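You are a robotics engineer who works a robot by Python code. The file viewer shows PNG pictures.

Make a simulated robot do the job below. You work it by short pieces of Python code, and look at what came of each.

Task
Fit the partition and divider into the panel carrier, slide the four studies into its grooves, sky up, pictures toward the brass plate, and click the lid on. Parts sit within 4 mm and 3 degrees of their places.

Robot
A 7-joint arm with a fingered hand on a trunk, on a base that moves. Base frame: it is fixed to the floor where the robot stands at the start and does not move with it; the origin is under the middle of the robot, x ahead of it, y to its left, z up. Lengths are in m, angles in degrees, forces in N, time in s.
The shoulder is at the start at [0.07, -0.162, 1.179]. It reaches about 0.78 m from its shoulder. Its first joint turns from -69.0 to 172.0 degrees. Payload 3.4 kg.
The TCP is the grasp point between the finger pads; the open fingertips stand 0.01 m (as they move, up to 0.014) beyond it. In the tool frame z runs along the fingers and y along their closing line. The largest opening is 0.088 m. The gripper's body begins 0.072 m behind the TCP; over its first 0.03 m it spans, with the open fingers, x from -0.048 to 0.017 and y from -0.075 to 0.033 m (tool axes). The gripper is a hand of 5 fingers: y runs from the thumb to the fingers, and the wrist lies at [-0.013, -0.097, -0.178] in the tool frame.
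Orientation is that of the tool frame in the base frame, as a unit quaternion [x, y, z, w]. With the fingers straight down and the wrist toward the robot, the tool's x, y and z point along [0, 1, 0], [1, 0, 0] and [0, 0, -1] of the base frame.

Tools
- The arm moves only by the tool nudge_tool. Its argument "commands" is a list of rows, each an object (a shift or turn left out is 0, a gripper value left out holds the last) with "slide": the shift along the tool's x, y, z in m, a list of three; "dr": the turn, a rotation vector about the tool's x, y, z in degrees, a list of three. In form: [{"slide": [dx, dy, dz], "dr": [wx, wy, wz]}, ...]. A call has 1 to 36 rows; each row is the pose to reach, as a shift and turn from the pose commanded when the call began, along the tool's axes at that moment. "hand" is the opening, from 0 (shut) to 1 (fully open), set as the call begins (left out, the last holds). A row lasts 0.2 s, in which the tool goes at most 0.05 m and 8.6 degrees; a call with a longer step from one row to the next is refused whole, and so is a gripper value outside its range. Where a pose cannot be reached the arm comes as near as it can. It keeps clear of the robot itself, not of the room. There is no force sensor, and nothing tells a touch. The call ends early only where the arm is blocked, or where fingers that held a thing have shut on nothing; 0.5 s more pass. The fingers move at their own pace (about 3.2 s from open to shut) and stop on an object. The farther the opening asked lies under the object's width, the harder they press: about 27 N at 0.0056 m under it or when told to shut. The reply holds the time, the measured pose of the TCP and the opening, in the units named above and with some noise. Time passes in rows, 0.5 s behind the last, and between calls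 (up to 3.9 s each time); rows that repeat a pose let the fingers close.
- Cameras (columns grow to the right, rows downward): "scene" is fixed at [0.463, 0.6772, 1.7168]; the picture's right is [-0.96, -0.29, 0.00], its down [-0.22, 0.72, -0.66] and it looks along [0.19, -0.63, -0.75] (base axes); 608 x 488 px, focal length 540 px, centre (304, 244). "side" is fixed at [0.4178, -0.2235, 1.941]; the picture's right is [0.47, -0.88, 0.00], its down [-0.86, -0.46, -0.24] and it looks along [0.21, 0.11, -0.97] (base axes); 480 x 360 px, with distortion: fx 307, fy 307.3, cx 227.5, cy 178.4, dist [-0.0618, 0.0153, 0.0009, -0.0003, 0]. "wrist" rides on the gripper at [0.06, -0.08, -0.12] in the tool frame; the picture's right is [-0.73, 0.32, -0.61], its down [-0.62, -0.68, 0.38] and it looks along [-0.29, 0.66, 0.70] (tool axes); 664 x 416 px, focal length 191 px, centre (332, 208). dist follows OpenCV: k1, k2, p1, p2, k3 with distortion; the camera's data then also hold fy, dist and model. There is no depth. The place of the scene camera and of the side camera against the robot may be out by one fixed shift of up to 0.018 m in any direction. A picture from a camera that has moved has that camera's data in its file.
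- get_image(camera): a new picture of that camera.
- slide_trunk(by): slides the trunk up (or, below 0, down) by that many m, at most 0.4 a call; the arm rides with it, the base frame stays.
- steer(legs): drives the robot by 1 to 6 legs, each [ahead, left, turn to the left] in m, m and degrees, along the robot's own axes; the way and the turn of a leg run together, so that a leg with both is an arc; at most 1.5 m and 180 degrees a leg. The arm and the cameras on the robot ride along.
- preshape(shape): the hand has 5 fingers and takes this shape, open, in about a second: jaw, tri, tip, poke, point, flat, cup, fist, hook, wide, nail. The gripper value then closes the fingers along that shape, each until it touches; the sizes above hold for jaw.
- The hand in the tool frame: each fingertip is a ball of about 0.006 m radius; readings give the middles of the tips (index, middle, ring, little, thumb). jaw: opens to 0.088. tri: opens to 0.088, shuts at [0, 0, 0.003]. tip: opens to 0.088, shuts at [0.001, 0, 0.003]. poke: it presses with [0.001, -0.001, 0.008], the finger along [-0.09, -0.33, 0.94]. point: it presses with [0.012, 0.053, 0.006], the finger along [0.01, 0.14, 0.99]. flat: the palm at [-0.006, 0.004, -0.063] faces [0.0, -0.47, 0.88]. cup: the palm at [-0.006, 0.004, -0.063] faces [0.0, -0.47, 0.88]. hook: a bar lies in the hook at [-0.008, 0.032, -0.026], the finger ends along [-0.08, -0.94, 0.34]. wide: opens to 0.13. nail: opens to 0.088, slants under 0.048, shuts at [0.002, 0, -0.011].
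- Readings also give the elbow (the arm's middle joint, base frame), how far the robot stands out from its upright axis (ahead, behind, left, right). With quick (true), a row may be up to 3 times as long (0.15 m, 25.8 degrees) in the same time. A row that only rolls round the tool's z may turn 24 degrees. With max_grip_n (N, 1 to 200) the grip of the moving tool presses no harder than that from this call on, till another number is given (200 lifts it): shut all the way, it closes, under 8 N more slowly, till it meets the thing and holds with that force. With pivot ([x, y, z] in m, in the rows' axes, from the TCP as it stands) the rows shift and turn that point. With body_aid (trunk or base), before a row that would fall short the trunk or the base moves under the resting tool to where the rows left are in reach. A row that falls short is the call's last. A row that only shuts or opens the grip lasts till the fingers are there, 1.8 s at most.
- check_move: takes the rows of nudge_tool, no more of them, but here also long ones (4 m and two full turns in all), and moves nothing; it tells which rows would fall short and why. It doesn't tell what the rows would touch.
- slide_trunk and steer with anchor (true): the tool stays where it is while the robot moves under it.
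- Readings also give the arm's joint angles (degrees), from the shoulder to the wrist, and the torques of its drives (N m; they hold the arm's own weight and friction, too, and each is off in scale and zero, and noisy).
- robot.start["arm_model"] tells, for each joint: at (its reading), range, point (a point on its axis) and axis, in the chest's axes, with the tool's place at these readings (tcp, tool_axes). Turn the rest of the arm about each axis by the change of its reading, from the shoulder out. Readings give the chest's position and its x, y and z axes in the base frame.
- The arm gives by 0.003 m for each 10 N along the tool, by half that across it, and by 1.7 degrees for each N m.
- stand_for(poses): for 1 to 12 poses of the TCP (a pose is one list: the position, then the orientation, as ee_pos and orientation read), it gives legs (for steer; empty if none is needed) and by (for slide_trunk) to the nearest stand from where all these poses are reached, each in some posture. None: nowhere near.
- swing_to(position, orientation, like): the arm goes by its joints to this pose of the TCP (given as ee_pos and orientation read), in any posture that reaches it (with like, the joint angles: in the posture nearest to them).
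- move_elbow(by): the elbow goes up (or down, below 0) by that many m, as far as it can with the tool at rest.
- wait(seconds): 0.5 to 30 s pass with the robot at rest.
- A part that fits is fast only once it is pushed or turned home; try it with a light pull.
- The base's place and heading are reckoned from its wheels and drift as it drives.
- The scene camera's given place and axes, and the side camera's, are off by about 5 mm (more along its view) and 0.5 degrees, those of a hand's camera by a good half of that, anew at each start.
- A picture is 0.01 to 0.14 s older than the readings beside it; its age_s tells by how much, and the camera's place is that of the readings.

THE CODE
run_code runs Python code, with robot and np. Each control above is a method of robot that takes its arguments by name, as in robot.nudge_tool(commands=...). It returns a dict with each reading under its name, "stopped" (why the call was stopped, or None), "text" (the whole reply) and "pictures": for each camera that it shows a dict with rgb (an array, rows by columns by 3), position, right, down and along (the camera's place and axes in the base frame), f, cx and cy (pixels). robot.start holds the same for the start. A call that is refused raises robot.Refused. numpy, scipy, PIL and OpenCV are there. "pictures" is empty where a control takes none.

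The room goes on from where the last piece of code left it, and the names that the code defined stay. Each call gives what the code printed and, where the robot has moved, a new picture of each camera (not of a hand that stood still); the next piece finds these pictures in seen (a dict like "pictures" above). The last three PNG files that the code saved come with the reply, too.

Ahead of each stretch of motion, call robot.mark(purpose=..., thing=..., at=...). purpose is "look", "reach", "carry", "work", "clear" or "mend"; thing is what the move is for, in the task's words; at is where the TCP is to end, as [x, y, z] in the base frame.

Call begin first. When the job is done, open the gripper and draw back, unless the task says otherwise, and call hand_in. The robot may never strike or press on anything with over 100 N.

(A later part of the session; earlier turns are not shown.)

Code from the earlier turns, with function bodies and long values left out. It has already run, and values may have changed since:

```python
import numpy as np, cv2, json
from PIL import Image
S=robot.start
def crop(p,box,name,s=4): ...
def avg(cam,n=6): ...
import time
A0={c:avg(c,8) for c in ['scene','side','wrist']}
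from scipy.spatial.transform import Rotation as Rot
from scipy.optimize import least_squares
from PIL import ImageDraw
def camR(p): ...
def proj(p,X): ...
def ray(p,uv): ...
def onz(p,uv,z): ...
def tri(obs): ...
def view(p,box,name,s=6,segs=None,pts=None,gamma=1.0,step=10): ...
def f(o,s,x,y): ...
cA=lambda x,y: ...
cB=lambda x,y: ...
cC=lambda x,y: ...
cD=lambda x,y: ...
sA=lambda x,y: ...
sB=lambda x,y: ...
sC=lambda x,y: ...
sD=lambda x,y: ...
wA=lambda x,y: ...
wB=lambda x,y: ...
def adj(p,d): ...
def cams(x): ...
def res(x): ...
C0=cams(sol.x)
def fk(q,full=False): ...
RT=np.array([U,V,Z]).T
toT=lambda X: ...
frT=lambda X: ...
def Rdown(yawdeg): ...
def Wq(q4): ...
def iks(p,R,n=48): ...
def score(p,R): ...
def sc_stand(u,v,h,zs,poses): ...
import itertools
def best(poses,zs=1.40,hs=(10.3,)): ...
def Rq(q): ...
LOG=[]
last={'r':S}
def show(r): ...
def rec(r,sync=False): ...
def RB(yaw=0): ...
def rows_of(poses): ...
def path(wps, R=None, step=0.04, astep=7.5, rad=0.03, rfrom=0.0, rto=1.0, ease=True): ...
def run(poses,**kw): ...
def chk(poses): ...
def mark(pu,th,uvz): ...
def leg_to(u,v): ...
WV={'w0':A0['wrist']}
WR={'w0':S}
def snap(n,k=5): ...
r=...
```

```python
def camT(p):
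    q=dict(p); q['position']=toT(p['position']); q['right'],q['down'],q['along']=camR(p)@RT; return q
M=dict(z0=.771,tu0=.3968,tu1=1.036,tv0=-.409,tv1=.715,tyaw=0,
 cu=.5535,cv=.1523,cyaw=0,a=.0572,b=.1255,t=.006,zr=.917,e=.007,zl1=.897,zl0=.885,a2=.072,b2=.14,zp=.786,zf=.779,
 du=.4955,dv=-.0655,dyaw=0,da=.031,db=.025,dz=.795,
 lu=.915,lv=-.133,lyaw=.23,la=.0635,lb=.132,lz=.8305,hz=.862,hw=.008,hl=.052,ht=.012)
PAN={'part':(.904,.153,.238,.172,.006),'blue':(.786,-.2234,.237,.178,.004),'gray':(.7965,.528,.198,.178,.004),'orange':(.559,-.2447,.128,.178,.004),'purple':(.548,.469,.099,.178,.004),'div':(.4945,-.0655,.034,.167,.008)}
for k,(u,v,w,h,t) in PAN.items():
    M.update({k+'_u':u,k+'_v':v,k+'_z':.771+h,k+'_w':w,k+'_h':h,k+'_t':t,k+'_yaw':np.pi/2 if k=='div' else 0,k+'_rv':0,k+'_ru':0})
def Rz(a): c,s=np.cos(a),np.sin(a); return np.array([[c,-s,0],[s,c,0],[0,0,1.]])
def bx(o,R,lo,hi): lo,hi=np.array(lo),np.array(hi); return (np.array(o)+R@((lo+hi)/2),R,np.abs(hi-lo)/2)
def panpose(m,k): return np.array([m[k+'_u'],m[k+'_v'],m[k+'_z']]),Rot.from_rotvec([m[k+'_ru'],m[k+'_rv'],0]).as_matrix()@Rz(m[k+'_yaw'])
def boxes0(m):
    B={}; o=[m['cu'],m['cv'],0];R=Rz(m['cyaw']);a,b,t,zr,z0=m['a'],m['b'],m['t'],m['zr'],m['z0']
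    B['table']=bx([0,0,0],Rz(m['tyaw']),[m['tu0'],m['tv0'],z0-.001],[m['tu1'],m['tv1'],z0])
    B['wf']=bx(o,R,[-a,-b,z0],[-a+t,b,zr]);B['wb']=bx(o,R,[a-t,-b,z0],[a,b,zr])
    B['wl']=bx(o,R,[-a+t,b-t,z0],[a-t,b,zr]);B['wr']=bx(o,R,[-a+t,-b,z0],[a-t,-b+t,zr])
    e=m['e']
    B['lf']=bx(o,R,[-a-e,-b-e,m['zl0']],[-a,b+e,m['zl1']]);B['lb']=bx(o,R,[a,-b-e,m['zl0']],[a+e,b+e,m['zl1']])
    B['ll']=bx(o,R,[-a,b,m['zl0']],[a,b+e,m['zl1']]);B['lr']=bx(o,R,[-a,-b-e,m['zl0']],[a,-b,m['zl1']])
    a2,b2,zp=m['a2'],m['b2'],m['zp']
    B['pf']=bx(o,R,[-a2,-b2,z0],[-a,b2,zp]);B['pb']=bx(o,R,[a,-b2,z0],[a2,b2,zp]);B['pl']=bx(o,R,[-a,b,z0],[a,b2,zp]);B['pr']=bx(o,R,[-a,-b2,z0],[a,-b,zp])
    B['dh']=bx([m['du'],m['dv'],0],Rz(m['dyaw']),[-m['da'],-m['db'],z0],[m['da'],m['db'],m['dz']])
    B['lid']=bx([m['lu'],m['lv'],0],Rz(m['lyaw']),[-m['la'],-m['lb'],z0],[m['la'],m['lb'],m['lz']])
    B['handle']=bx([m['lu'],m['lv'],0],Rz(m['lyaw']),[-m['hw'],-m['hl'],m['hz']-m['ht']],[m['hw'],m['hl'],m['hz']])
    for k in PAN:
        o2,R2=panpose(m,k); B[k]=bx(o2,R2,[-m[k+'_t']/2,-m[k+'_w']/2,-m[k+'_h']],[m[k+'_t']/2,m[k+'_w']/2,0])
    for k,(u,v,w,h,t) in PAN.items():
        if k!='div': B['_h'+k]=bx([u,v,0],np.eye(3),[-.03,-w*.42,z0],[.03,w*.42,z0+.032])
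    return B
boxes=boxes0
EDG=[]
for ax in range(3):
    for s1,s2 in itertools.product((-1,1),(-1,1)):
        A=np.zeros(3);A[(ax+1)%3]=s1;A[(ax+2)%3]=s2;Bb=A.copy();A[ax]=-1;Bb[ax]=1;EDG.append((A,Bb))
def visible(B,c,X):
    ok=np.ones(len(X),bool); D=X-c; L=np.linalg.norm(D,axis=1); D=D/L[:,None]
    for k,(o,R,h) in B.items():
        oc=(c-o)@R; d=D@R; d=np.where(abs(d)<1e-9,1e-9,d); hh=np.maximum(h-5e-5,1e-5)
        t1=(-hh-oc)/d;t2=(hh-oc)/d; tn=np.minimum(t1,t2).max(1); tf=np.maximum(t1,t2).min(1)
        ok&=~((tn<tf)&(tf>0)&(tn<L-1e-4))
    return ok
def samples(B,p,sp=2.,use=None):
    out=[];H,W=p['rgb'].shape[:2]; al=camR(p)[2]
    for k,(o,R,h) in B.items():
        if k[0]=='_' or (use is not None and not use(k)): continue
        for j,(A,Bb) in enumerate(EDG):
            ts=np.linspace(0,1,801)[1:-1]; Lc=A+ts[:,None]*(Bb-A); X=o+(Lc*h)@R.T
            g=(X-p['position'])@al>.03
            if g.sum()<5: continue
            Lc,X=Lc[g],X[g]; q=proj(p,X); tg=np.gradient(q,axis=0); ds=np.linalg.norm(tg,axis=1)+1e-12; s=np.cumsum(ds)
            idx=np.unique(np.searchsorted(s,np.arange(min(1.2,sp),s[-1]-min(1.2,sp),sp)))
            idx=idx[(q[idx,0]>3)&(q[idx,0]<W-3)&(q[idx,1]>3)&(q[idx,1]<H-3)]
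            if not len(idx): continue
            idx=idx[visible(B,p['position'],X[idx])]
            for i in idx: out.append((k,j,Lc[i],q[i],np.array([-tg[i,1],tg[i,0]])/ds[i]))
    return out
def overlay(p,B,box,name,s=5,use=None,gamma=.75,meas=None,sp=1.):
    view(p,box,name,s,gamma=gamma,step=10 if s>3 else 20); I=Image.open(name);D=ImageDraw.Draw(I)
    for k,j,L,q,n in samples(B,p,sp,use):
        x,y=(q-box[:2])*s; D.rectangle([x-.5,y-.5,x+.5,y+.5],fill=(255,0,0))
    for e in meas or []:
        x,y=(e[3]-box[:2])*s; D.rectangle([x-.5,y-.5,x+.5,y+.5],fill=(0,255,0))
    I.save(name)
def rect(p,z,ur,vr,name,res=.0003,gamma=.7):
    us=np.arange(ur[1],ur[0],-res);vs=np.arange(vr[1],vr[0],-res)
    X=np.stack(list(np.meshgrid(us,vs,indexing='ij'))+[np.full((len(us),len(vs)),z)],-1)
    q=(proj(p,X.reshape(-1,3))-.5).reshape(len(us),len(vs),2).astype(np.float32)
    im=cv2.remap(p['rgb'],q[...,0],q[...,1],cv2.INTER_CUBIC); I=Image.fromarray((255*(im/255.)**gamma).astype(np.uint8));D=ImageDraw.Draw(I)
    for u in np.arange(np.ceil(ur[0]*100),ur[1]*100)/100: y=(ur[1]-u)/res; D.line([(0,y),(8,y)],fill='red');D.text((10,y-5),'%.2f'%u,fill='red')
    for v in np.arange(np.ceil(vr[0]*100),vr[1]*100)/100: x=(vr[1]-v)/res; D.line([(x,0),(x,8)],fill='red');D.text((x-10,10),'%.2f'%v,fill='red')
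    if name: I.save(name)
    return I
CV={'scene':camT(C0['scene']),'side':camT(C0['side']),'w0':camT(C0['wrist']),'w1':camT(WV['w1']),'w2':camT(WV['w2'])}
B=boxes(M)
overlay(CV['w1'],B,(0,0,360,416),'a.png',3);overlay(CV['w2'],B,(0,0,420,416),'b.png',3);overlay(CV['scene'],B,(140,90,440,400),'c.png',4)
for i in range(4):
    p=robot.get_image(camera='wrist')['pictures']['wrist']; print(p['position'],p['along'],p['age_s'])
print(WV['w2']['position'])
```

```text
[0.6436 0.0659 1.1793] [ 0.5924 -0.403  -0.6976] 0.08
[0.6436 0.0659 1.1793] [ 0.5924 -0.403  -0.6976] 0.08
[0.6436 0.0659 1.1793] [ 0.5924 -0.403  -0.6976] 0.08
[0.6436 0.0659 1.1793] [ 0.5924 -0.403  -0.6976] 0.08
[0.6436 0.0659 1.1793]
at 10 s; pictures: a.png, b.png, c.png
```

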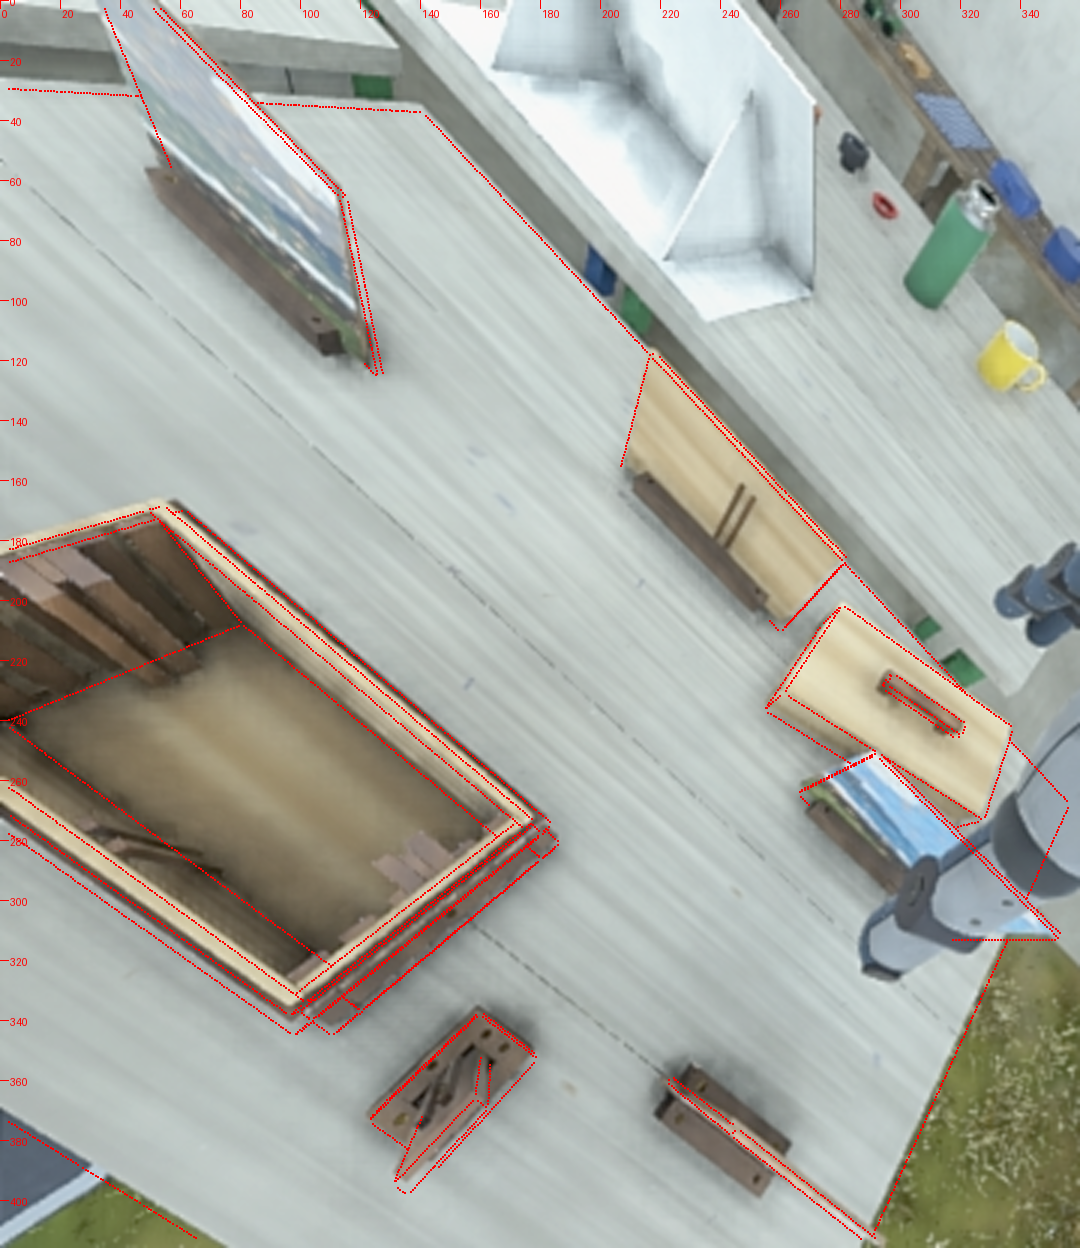

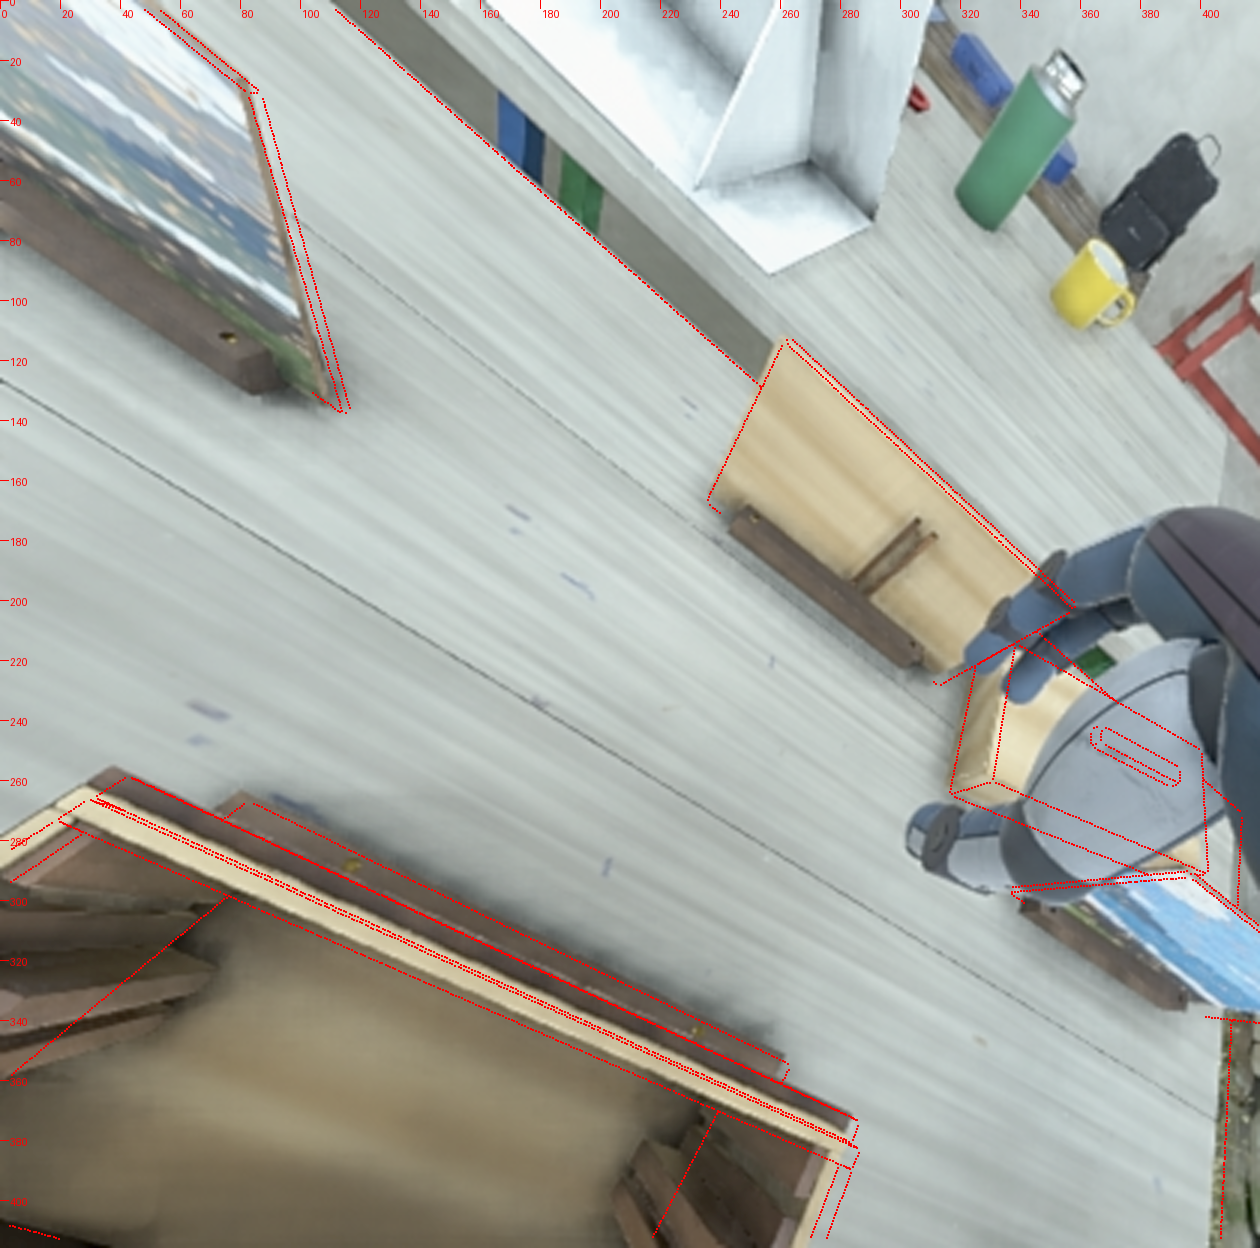

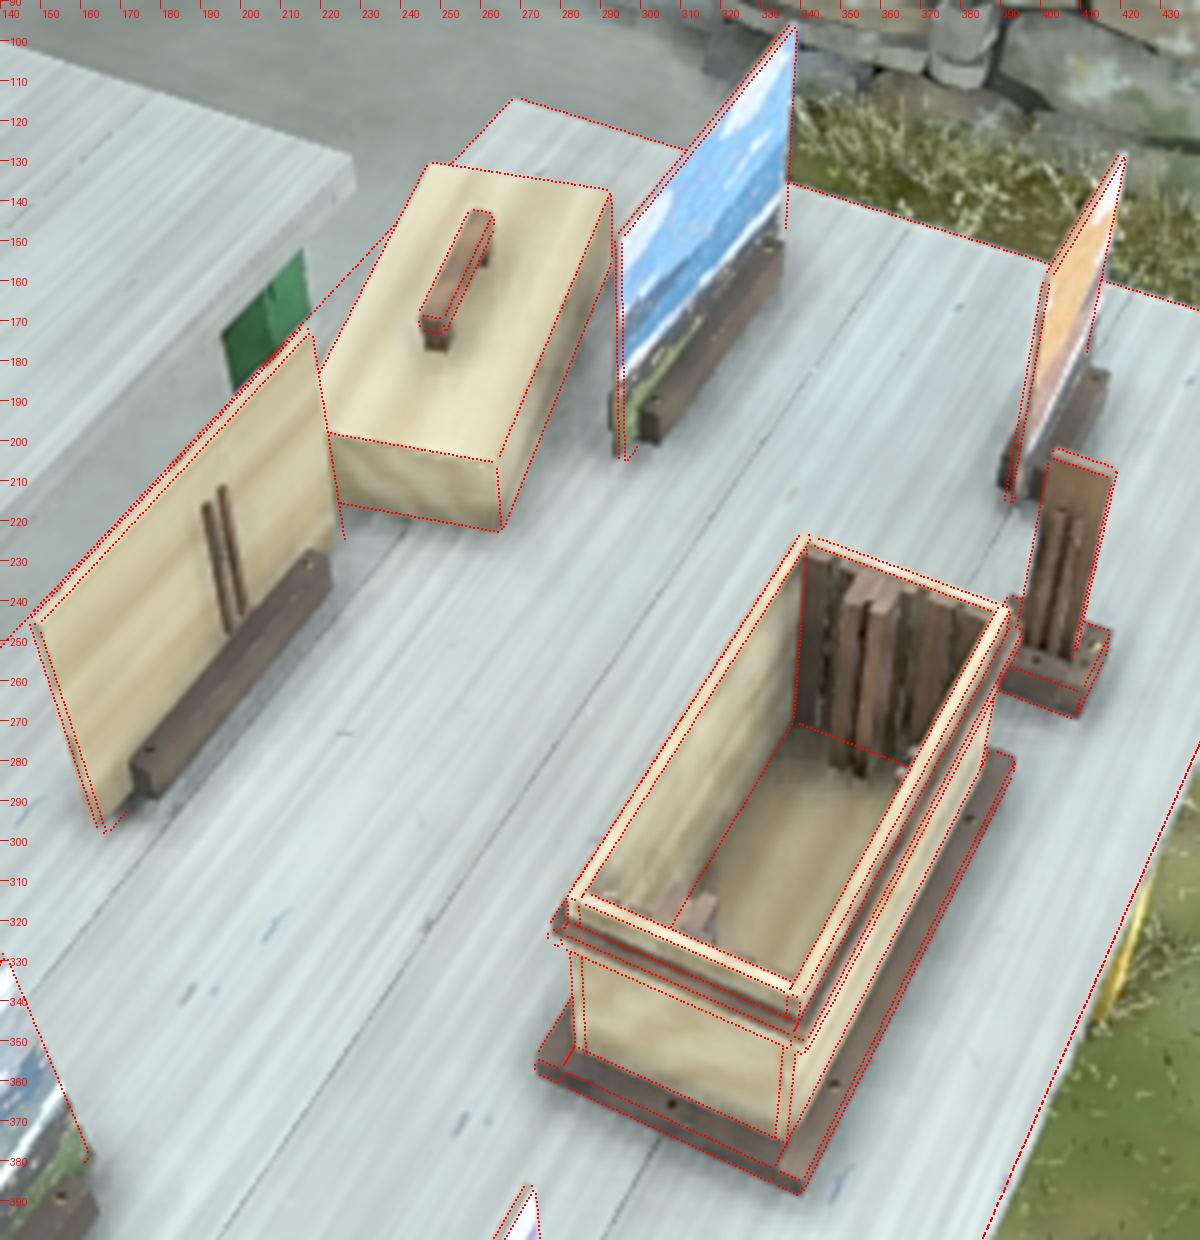

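```python
from scipy.ndimage import map_coordinates
HANDP=[(664,180),(520,205),(395,163),(345,180),(325,195),(312,225),(315,250),(296,265),(280,310),(285,335),(330,330),(375,305),(405,295),(420,325),(465,352),(470,416),(664,416)]
HM=np.zeros((416,664),np.uint8);cv2.fillPoly(HM,[np.array(HANDP,np.int32)],1)
def edge_ok(k,j):
    A,Bb=EDG[j]; ax=j//4
    if k=='table': return ax!=2 and A[2]>0
    if k in('wl','wr','ll','lr','pl','pr'):
        if ax!=0: return False
        out=A[1]>0 if k[1]=='l' else A[1]<0
        return (A[2]>0) if k[0]=='w' else out
    if k in('wf','wb','lf','lb','pf','pb'):
        out=A[0]>0 if k[1]=='b' else A[0]<0
        if ax==0: return False
        if k[0]=='w': return (ax==1 and A[2]>0) or (ax==2 and out)
        return out
    return True
def measure(p,B,rad=2.,use=None,mask=None,thr=7.,sp=2.,sep=2.0):
    al=[s for s in samples(B,p,.8) if edge_ok(s[0],s[1])]
    ss=[s for s in samples(B,p,sp,use) if edge_ok(s[0],s[1])]
    if mask is not None: ss=[s for s in ss if not mask[int(s[3][1]),int(s[3][0])]]
    if not ss: return []
    AQ=np.array([s[3] for s in al]); AK=np.array([s[0]+str(s[1]) for s in al])
    if 'spl' not in p:
        from scipy.ndimage import spline_filter
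        p['spl']=[spline_filter(p['rgb'][...,c].astype(float)) for c in range(3)]
    ts=np.arange(-rad-.6,rad+.61,.1); out=[]
    for k,j,L,q,n in ss:
        d=np.linalg.norm(AQ-q,axis=1)
        if sep and ((d<sep)&(AK!=k+str(j))).any(): continue
        tg=np.array([n[1],-n[0]]); Q=q[None,None]+ts[:,None,None]*n+np.array([-.8,0,.8])[None,:,None]*tg-.5
        pr=np.stack([map_coordinates(p['spl'][c],[Q[...,1],Q[...,0]],prefilter=False,mode='nearest').mean(1) for c in range(3)],1)
        g=np.linalg.norm(pr[10:]-pr[:-10],axis=1)/1.73; tt=ts[5:-5]
        pk=np.where((g[1:-1]>g[:-2])&(g[1:-1]>=g[2:])&(g[1:-1]>thr))[0]+1
        if not len(pk): continue
        i=pk[np.argmax(g[pk]*np.exp(-(tt[pk]/rad)**2))]
        out.append((k,j,L,q+tt[i]*n,n,min(1,g[i]/25)))
    return out
def pack(ms):
    d={}
    for e in ms: d.setdefault(e[0],[]).append(e)
    return {k:tuple(np.array([e[i] for e in v]) for i in (2,3,4,5)) for k,v in d.items()}
def eres(p,B,pk):
    if not pk: return np.zeros(0)
    X=np.concatenate([B[k][0]+(L*B[k][2])@B[k][1].T for k,(L,q,n,w) in pk.items()])
    q,n,w=[np.concatenate([v[i] for v in pk.values()]) for i in (1,2,3)]
    return ((proj(p,X)-q)*n).sum(1)*w
VW={'scene':dict(p=CV['scene']),'side':dict(p=CV['side']),'w0':dict(p=camT(WV['w0']),st=0),'w1':dict(p=camT(WV['w1']),st=1),'w2':dict(p=camT(WV['w2']),st=1)}
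STC={0:np.zeros(3),1:np.array([.26,.32,0])}
def g6(m,k,n=6): return np.array([m.get(f'{k}{i}',0.) for i in range(n)])
def stand(m,s):
    d=g6(m,f'S{s}_',3); R=Rz(d[2]); return R,STC[s]-R@STC[s]+[d[0],d[1],0]
def cam(m,k):
    v=VW[k];p=v['p']
    if 'st' in v:
        d=g6(m,'mt'); Rc=camR(p).T; pos=p['position']+Rc@d[:3]; Rc=Rc@Rot.from_rotvec(d[3:]).as_matrix()
        R,t=stand(m,v['st']); p=dict(p); p['position']=R@pos+t; p['right'],p['down'],p['along']=(R@Rc).T
        p['f']=p['f']+m.get('df',0); p['cx']=p['cx']+m.get('dcx',0); p['cy']=p['cy']+m.get('dcy',0)
    return adj(p,g6(m,k+'_d'))
def pri6(k,a,b): return {f'{k}{i}':(0,a if i<3 else b) for i in range(6)}
def priS(s,a=.01,b=.01): return {f'S{s}_0':(0,a),f'S{s}_1':(0,a),f'S{s}_2':(0,b)}
def Bof(m,k):
    fn=VW[k].get('B'); return fn(m) if fn else boxes(m)
def fit(m,views,pri,rads=(2,1.5,1.2),pts=(),sig=.5,quiet=False):
    m=dict(m); ks=list(pri); mu=np.array([m.get(k,0) if pri[k][0] is None else pri[k][0] for k in ks],float); sg=np.array([pri[k][1] for k in ks])
    for rad in rads:
        PK={}
        for k in views:
            p=cam(m,k); ms=measure(p,Bof(m,k),rad,VW[k].get('use'),VW[k].get('mask',HM if 'st' in VW[k] else None),sep=VW[k].get('sep',2.)) if rad else []
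            if 'spl' in p: VW[k]['p']['spl']=p['spl']
            VW[k]['ms']=ms; PK[k]=pack(ms)
        def rf(x):
            mm=dict(m);mm.update(zip(ks,mu+x*sg)); r=[x]; B0=None
            for k in views:
                if 'B' in VW[k]: B=Bof(mm,k)
                else: B=B0=B0 or boxes(mm)
                e=eres(cam(mm,k),B,PK[k]); r.append(np.sign(e)*.3*np.sqrt(np.log1p((e/.3)**2))/sig)
            for k,fn,uv in pts: r.append((proj(cam(mm,k),fn(mm))[0]-uv)/.4)
            return np.concatenate(r)
        s=least_squares(rf,(np.array([m.get(k,0) for k in ks])-mu)/sg,diff_step=None,max_nfev=25,ftol=1e-5)
        m.update(zip(ks,mu+s.x*sg))
    sd_=np.sqrt(np.diag(np.linalg.inv(s.jac.T@s.jac)))*sg
    if not quiet:
        for k in views:
            e=eres(cam(m,k),Bof(m,k),PK[k]); print(k,len(e),'med|e| %.2f'%np.median(abs(e)) if len(e) else '',end='; ')
        print(); print(', '.join('%s %.1f±%.1f'%(k,m[k]*1e3,d*1e3) for k,d in zip(ks,sd_)))
    return m
cp=lambda su,sv,z,ex=0:(lambda m:np.array([m['cu'],m['cv'],0])+Rz(m['cyaw'])@[su*(m['a2'] if ex==2 else m['a']+ex*m['e']),sv*(m['b2'] if ex==2 else m['b']+ex*m['e']),m[z]])
a1=lambda x,y:f((0,155),5,x,y); a2=lambda x,y:f((0,200),4,x,y)
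pts=[('w1',cp(1,1,'zr'),a1(272,56)),('w1',cp(1,-1,'zr'),a1(891,583)),('w1',cp(-1,-1,'zr'),a1(485,904)),('w1',cp(-1,-1,'zl1',1),a1(486,930)),('w1',cp(1,-1,'zl1',1),a1(912,588)),('w1',cp(1,-1,'zp',2),a1(931,619)),('w1',cp(-1,-1,'zp',2),a1(552,937)),
('w2',cp(1,1,'zr'),a2(113,247)),('w2',cp(1,-1,'zr'),a2(1131,712)),('w2',cp(1,1,'zl1',1),a2(152,220)),('w2',cp(1,-1,'zl1',1),a2(1136,686)),('w2',cp(1,1,'zp',2),a2(322,254)),('w2',cp(1,-1,'zp',2),a2(1047,605))]
t0=time.time()
M1=fit(M,['w0'],{**pri6('mt',.002,.004),**priS(1),**pri6('w1_d',.0007,.0015),**pri6('w2_d',.0007,.0015)},rads=(0,),pts=pts)
geo={k:(None,.004) for k in 'z0 tu0 tu1 tv0 tv1 tyaw cu cv cyaw a b t zr e zl1 zl0 a2 b2 zp du dv da db dz lu lv la lb lz'.split()}
geo['lyaw']=(None,.03)
for k in PAN: geo.update({k+'_u':(None,.003),k+'_v':(None,.003),k+'_z':(None,.003),k+'_w':(None,.003),k+'_rv':(0,.01),k+'_yaw':(None,.01)})
camp={**pri6('mt',.002,.004),**priS(1),**pri6('scene_d',.006,.008),**pri6('side_d',.006,.008),'df':(0,.3),'dcx':(0,.4),'dcy':(0,.4)}
for k in('w0','w1','w2'): camp.update(pri6(k+'_d',.0007,.0015))
M1=fit(M1,list(VW),{**geo,**camp},rads=(2,1.5,1.2),pts=pts); print(time.time()-t0)
B=boxes(M1)
overlay(cam(M1,'w1'),B,(0,100,360,416),'a.png',4,meas=VW['w1']['ms']);overlay(cam(M1,'w0'),B,(0,0,400,300),'b.png',4,meas=VW['w0']['ms']);overlay(cam(M1,'scene'),B,(140,90,440,400),'c.png',4,meas=VW['scene']['ms'])
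```

```text
w0 0 ; 
mt0 1.4±1.6, mt1 -1.0±1.8, mt2 -1.1±1.4, mt3 -2.1±2.7, mt4 1.5±2.1, mt5 -3.7±2.8, S1_0 -1.3±2.2, S1_1 -1.9±2.5, S1_2 -2.4±3.4, w1_d0 -0.1±0.6, w1_d1 0.3±0.6, w1_d2 0.1±0.6, w1_d3 0.4±1.3, w1_d4 -0.0±1.3, w1_d5 0.5±1.3, w2_d0 0.0±0.6, w2_d1 -0.3±0.6, w2_d2 0.2±0.6, w2_d3 -1.0±1.3, w2_d4 0.3±1.3, w2_d5 -0.4±1.3
scene 1352 med|e| 0.11; side 578 med|e| 0.09; w0 820 med|e| 0.10; w1 1046 med|e| 0.10; w2 801 med|e| 0.10; 
z0 768.7±0.7, tu0 395.2±1.0, tu1 1040.8±1.2, tv0 -415.2±1.4, tv1 717.1±1.7, tyaw 2.1±1.4, cu 554.1±0.9, cv 152.6±0.9, cyaw 1.0±1.5, a 57.8±0.1, b 126.3±0.2, t 6.2±0.0, zr 917.4±0.7, e 5.3±0.1, zl1 903.2±0.7, zl0 890.1±0.7, a2 72.3±0.2, b2 140.4±0.3, zp 787.8±0.8, du 494.6±0.9, dv -66.1±0.9, da 31.4±0.2, db 24.4±0.2, dz 797.8±0.8, lu 917.7±1.1, lv -134.2±1.1, la 63.3±0.2, lb 132.3±0.3, lz 830.9±0.7, lyaw 222.0±2.4, part_u 905.1±1.1, part_v 153.0±1.1, part_z 942.9±0.8, part_w 236.8±1.0, part_rv -28.4±4.8, part_yaw 2.2±2.4, blue_u 788.1±1.3, blue_v -224.0±1.3, blue_z 950.7±1.9, blue_w 236.6±1.9, blue_rv -24.8±5.2, blue_yaw -3.2±5.6, gray_u 795.3±1.2, gray_v 527.2±1.4, gray_z 952.9±0.8, gray_w 195.8±1.2, gray_rv -10.0±1.9, gray_yaw 2.3±2.1, orange_u 560.1±1.0, orange_v -244.6±1.3, orange_z 950.4±2.8, orange_w 128.1±1.8, orange_rv 24.9±2.8, orange_yaw 0.3±2.9, purple_u 549.0±1.3, purple_v 470.5±1.4, purple_z 948.2±2.5, purple_w 97.1±1.0, purple_rv -16.8±4.2, purple_yaw 2.7±4.1, div_u 495.0±0.9, div_v -65.8±0.9, div_z 938.7±0.7, div_w 32.9±0.2, div_rv 3.4±2.5, div_yaw 1565.7±8.1, mt0 1.4±1.1, mt1 -0.8±1.1, mt2 -3.1±1.2, mt3 -6.9±1.4, mt4 0.3±1.3, mt5 -4.2±1.4, S1_0 1.6±1.2, S1_1 -1.4±1.3, S1_2 0.3±1.8, scene_d0 -3.3±1.6, scene_d1 2.1±1.6, scene_d2 -1.5±1.5, scene_d3 -1.8±0.5, scene_d4 -4.6±0.7, scene_d5 0.5±1.5, side_d0 -4.4±2.1, side_d1 6.0±1.7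, side_d2 3.3±1.9, side_d3 -6.2±1.1, side_d4 -4.0±1.6, side_d5 -1.0±1.5, df -167.9±168.1, dcx -538.7±219.3, dcy 200.1±183.3, w0_d0 -0.3±0.7, w0_d1 0.1±0.7, w0_d2 0.9±0.5, w0_d3 1.1±1.2, w0_d4 -0.1±1.0, w0_d5 -0.2±1.4, w1_d0 0.3±0.5, w1_d1 1.1±0.5, w1_d2 -0.7±0.5, w1_d3 -1.4±1.0, w1_d4 0.9±1.0, w1_d5 0.1±1.1, w2_d0 -0.3±0.5, w2_d1 -1.1±0.5, w2_d2 0.2±0.5, w2_d3 -0.6±1.0, w2_d4 0.0±1.0, w2_d5 -0.1±1.1
14.652652978897095
at 10 s; pictures: a.png, b.png, c.png
```

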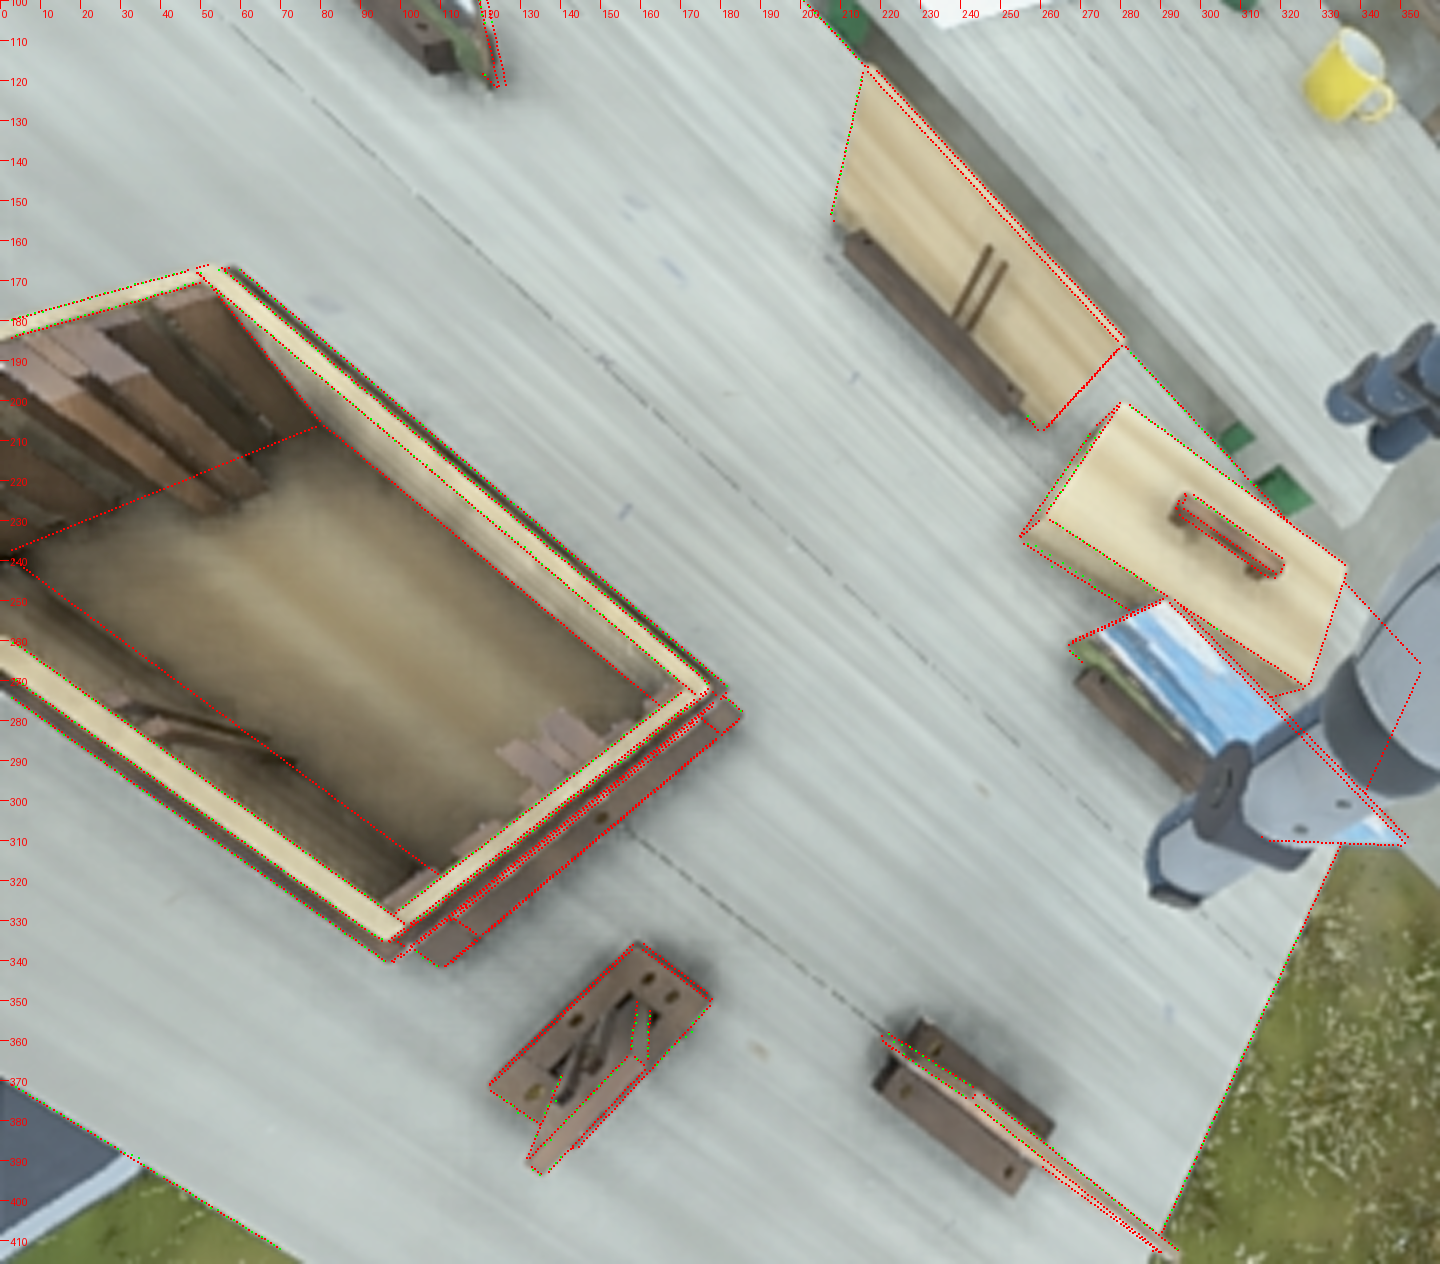

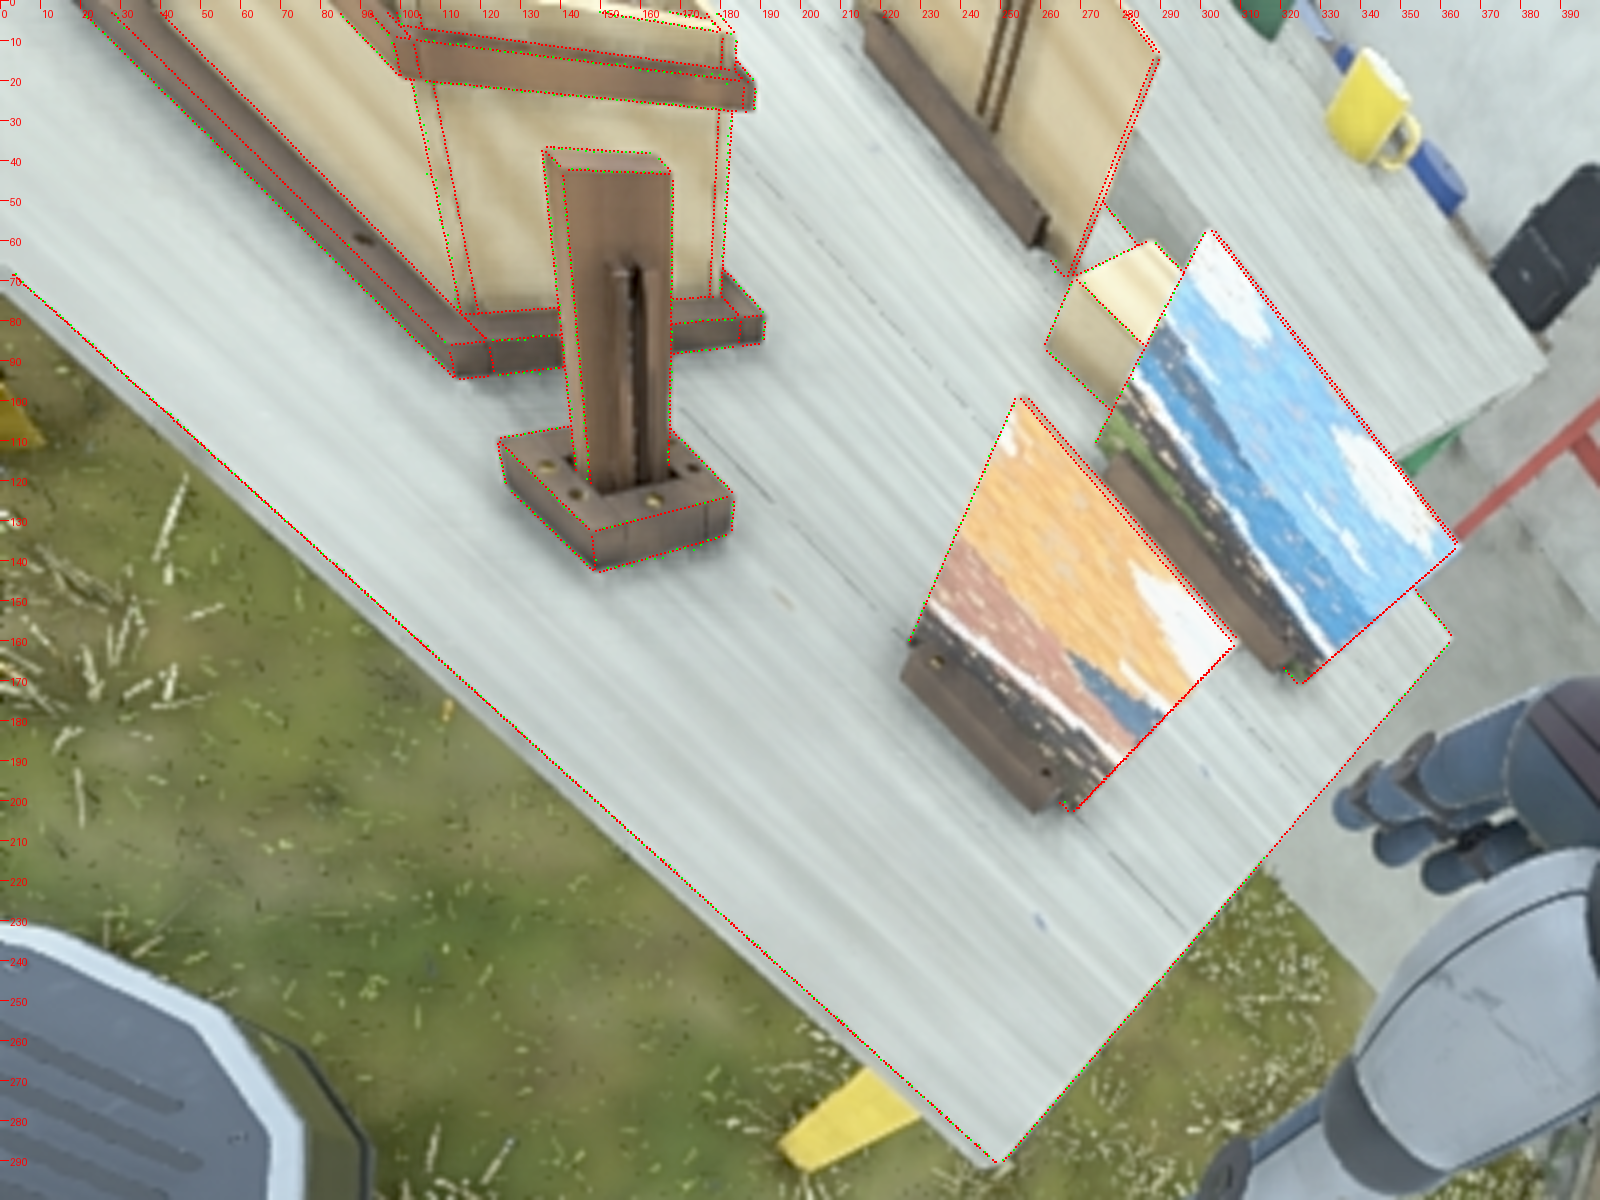

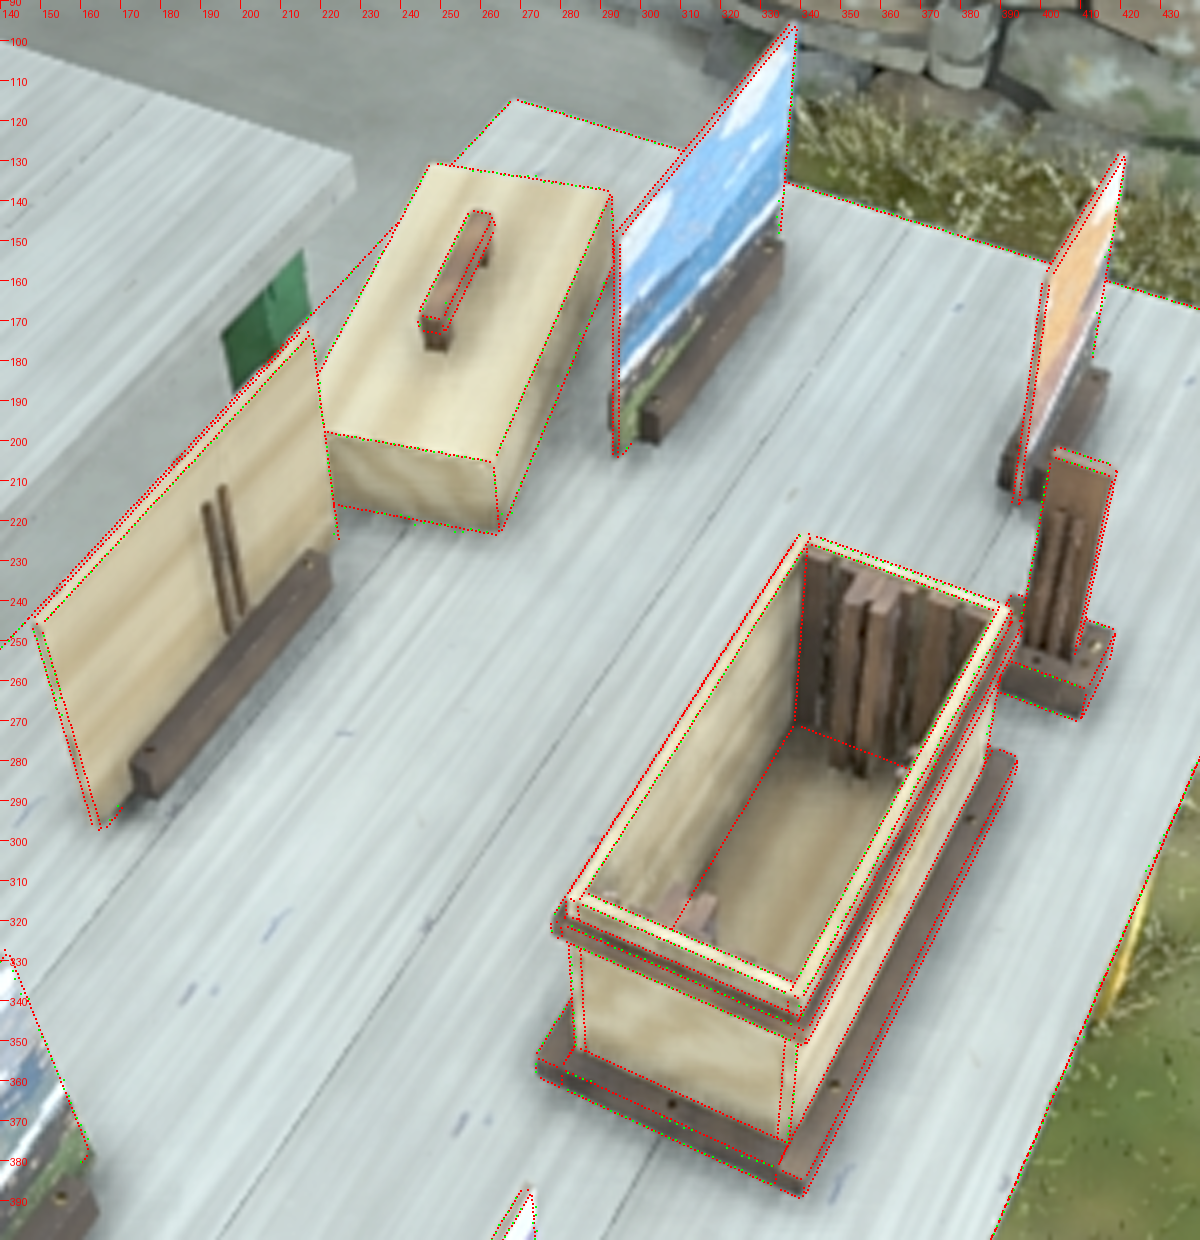

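```python
M=M1
def hcat(ims,name):
    W=sum(i.size[0] for i in ims)+6*len(ims);H=max(i.size[1] for i in ims);I=Image.new('RGB',(W,H));x=0
    for i in ims: I.paste(i,(x,0));x+=i.size[0]+6
    I.save(name)
zt=.914
hcat([rect(cam(M,k),zt,(.49,.62),(.02,.07),None,.00014) for k in('w1','scene','w2')],'a.png')
hcat([rect(cam(M,k),zt,(.49,.62),(.235,.285),None,.00014) for k in('w1','scene','w2','side')],'b.png')
hcat([rect(cam(M,k),zt,(.49,.54),(.11,.16),None,.00014) for k in('w1','scene','side')],'c.png')
```

```text
at 10 s; pictures: a.png, b.png, c.png
```

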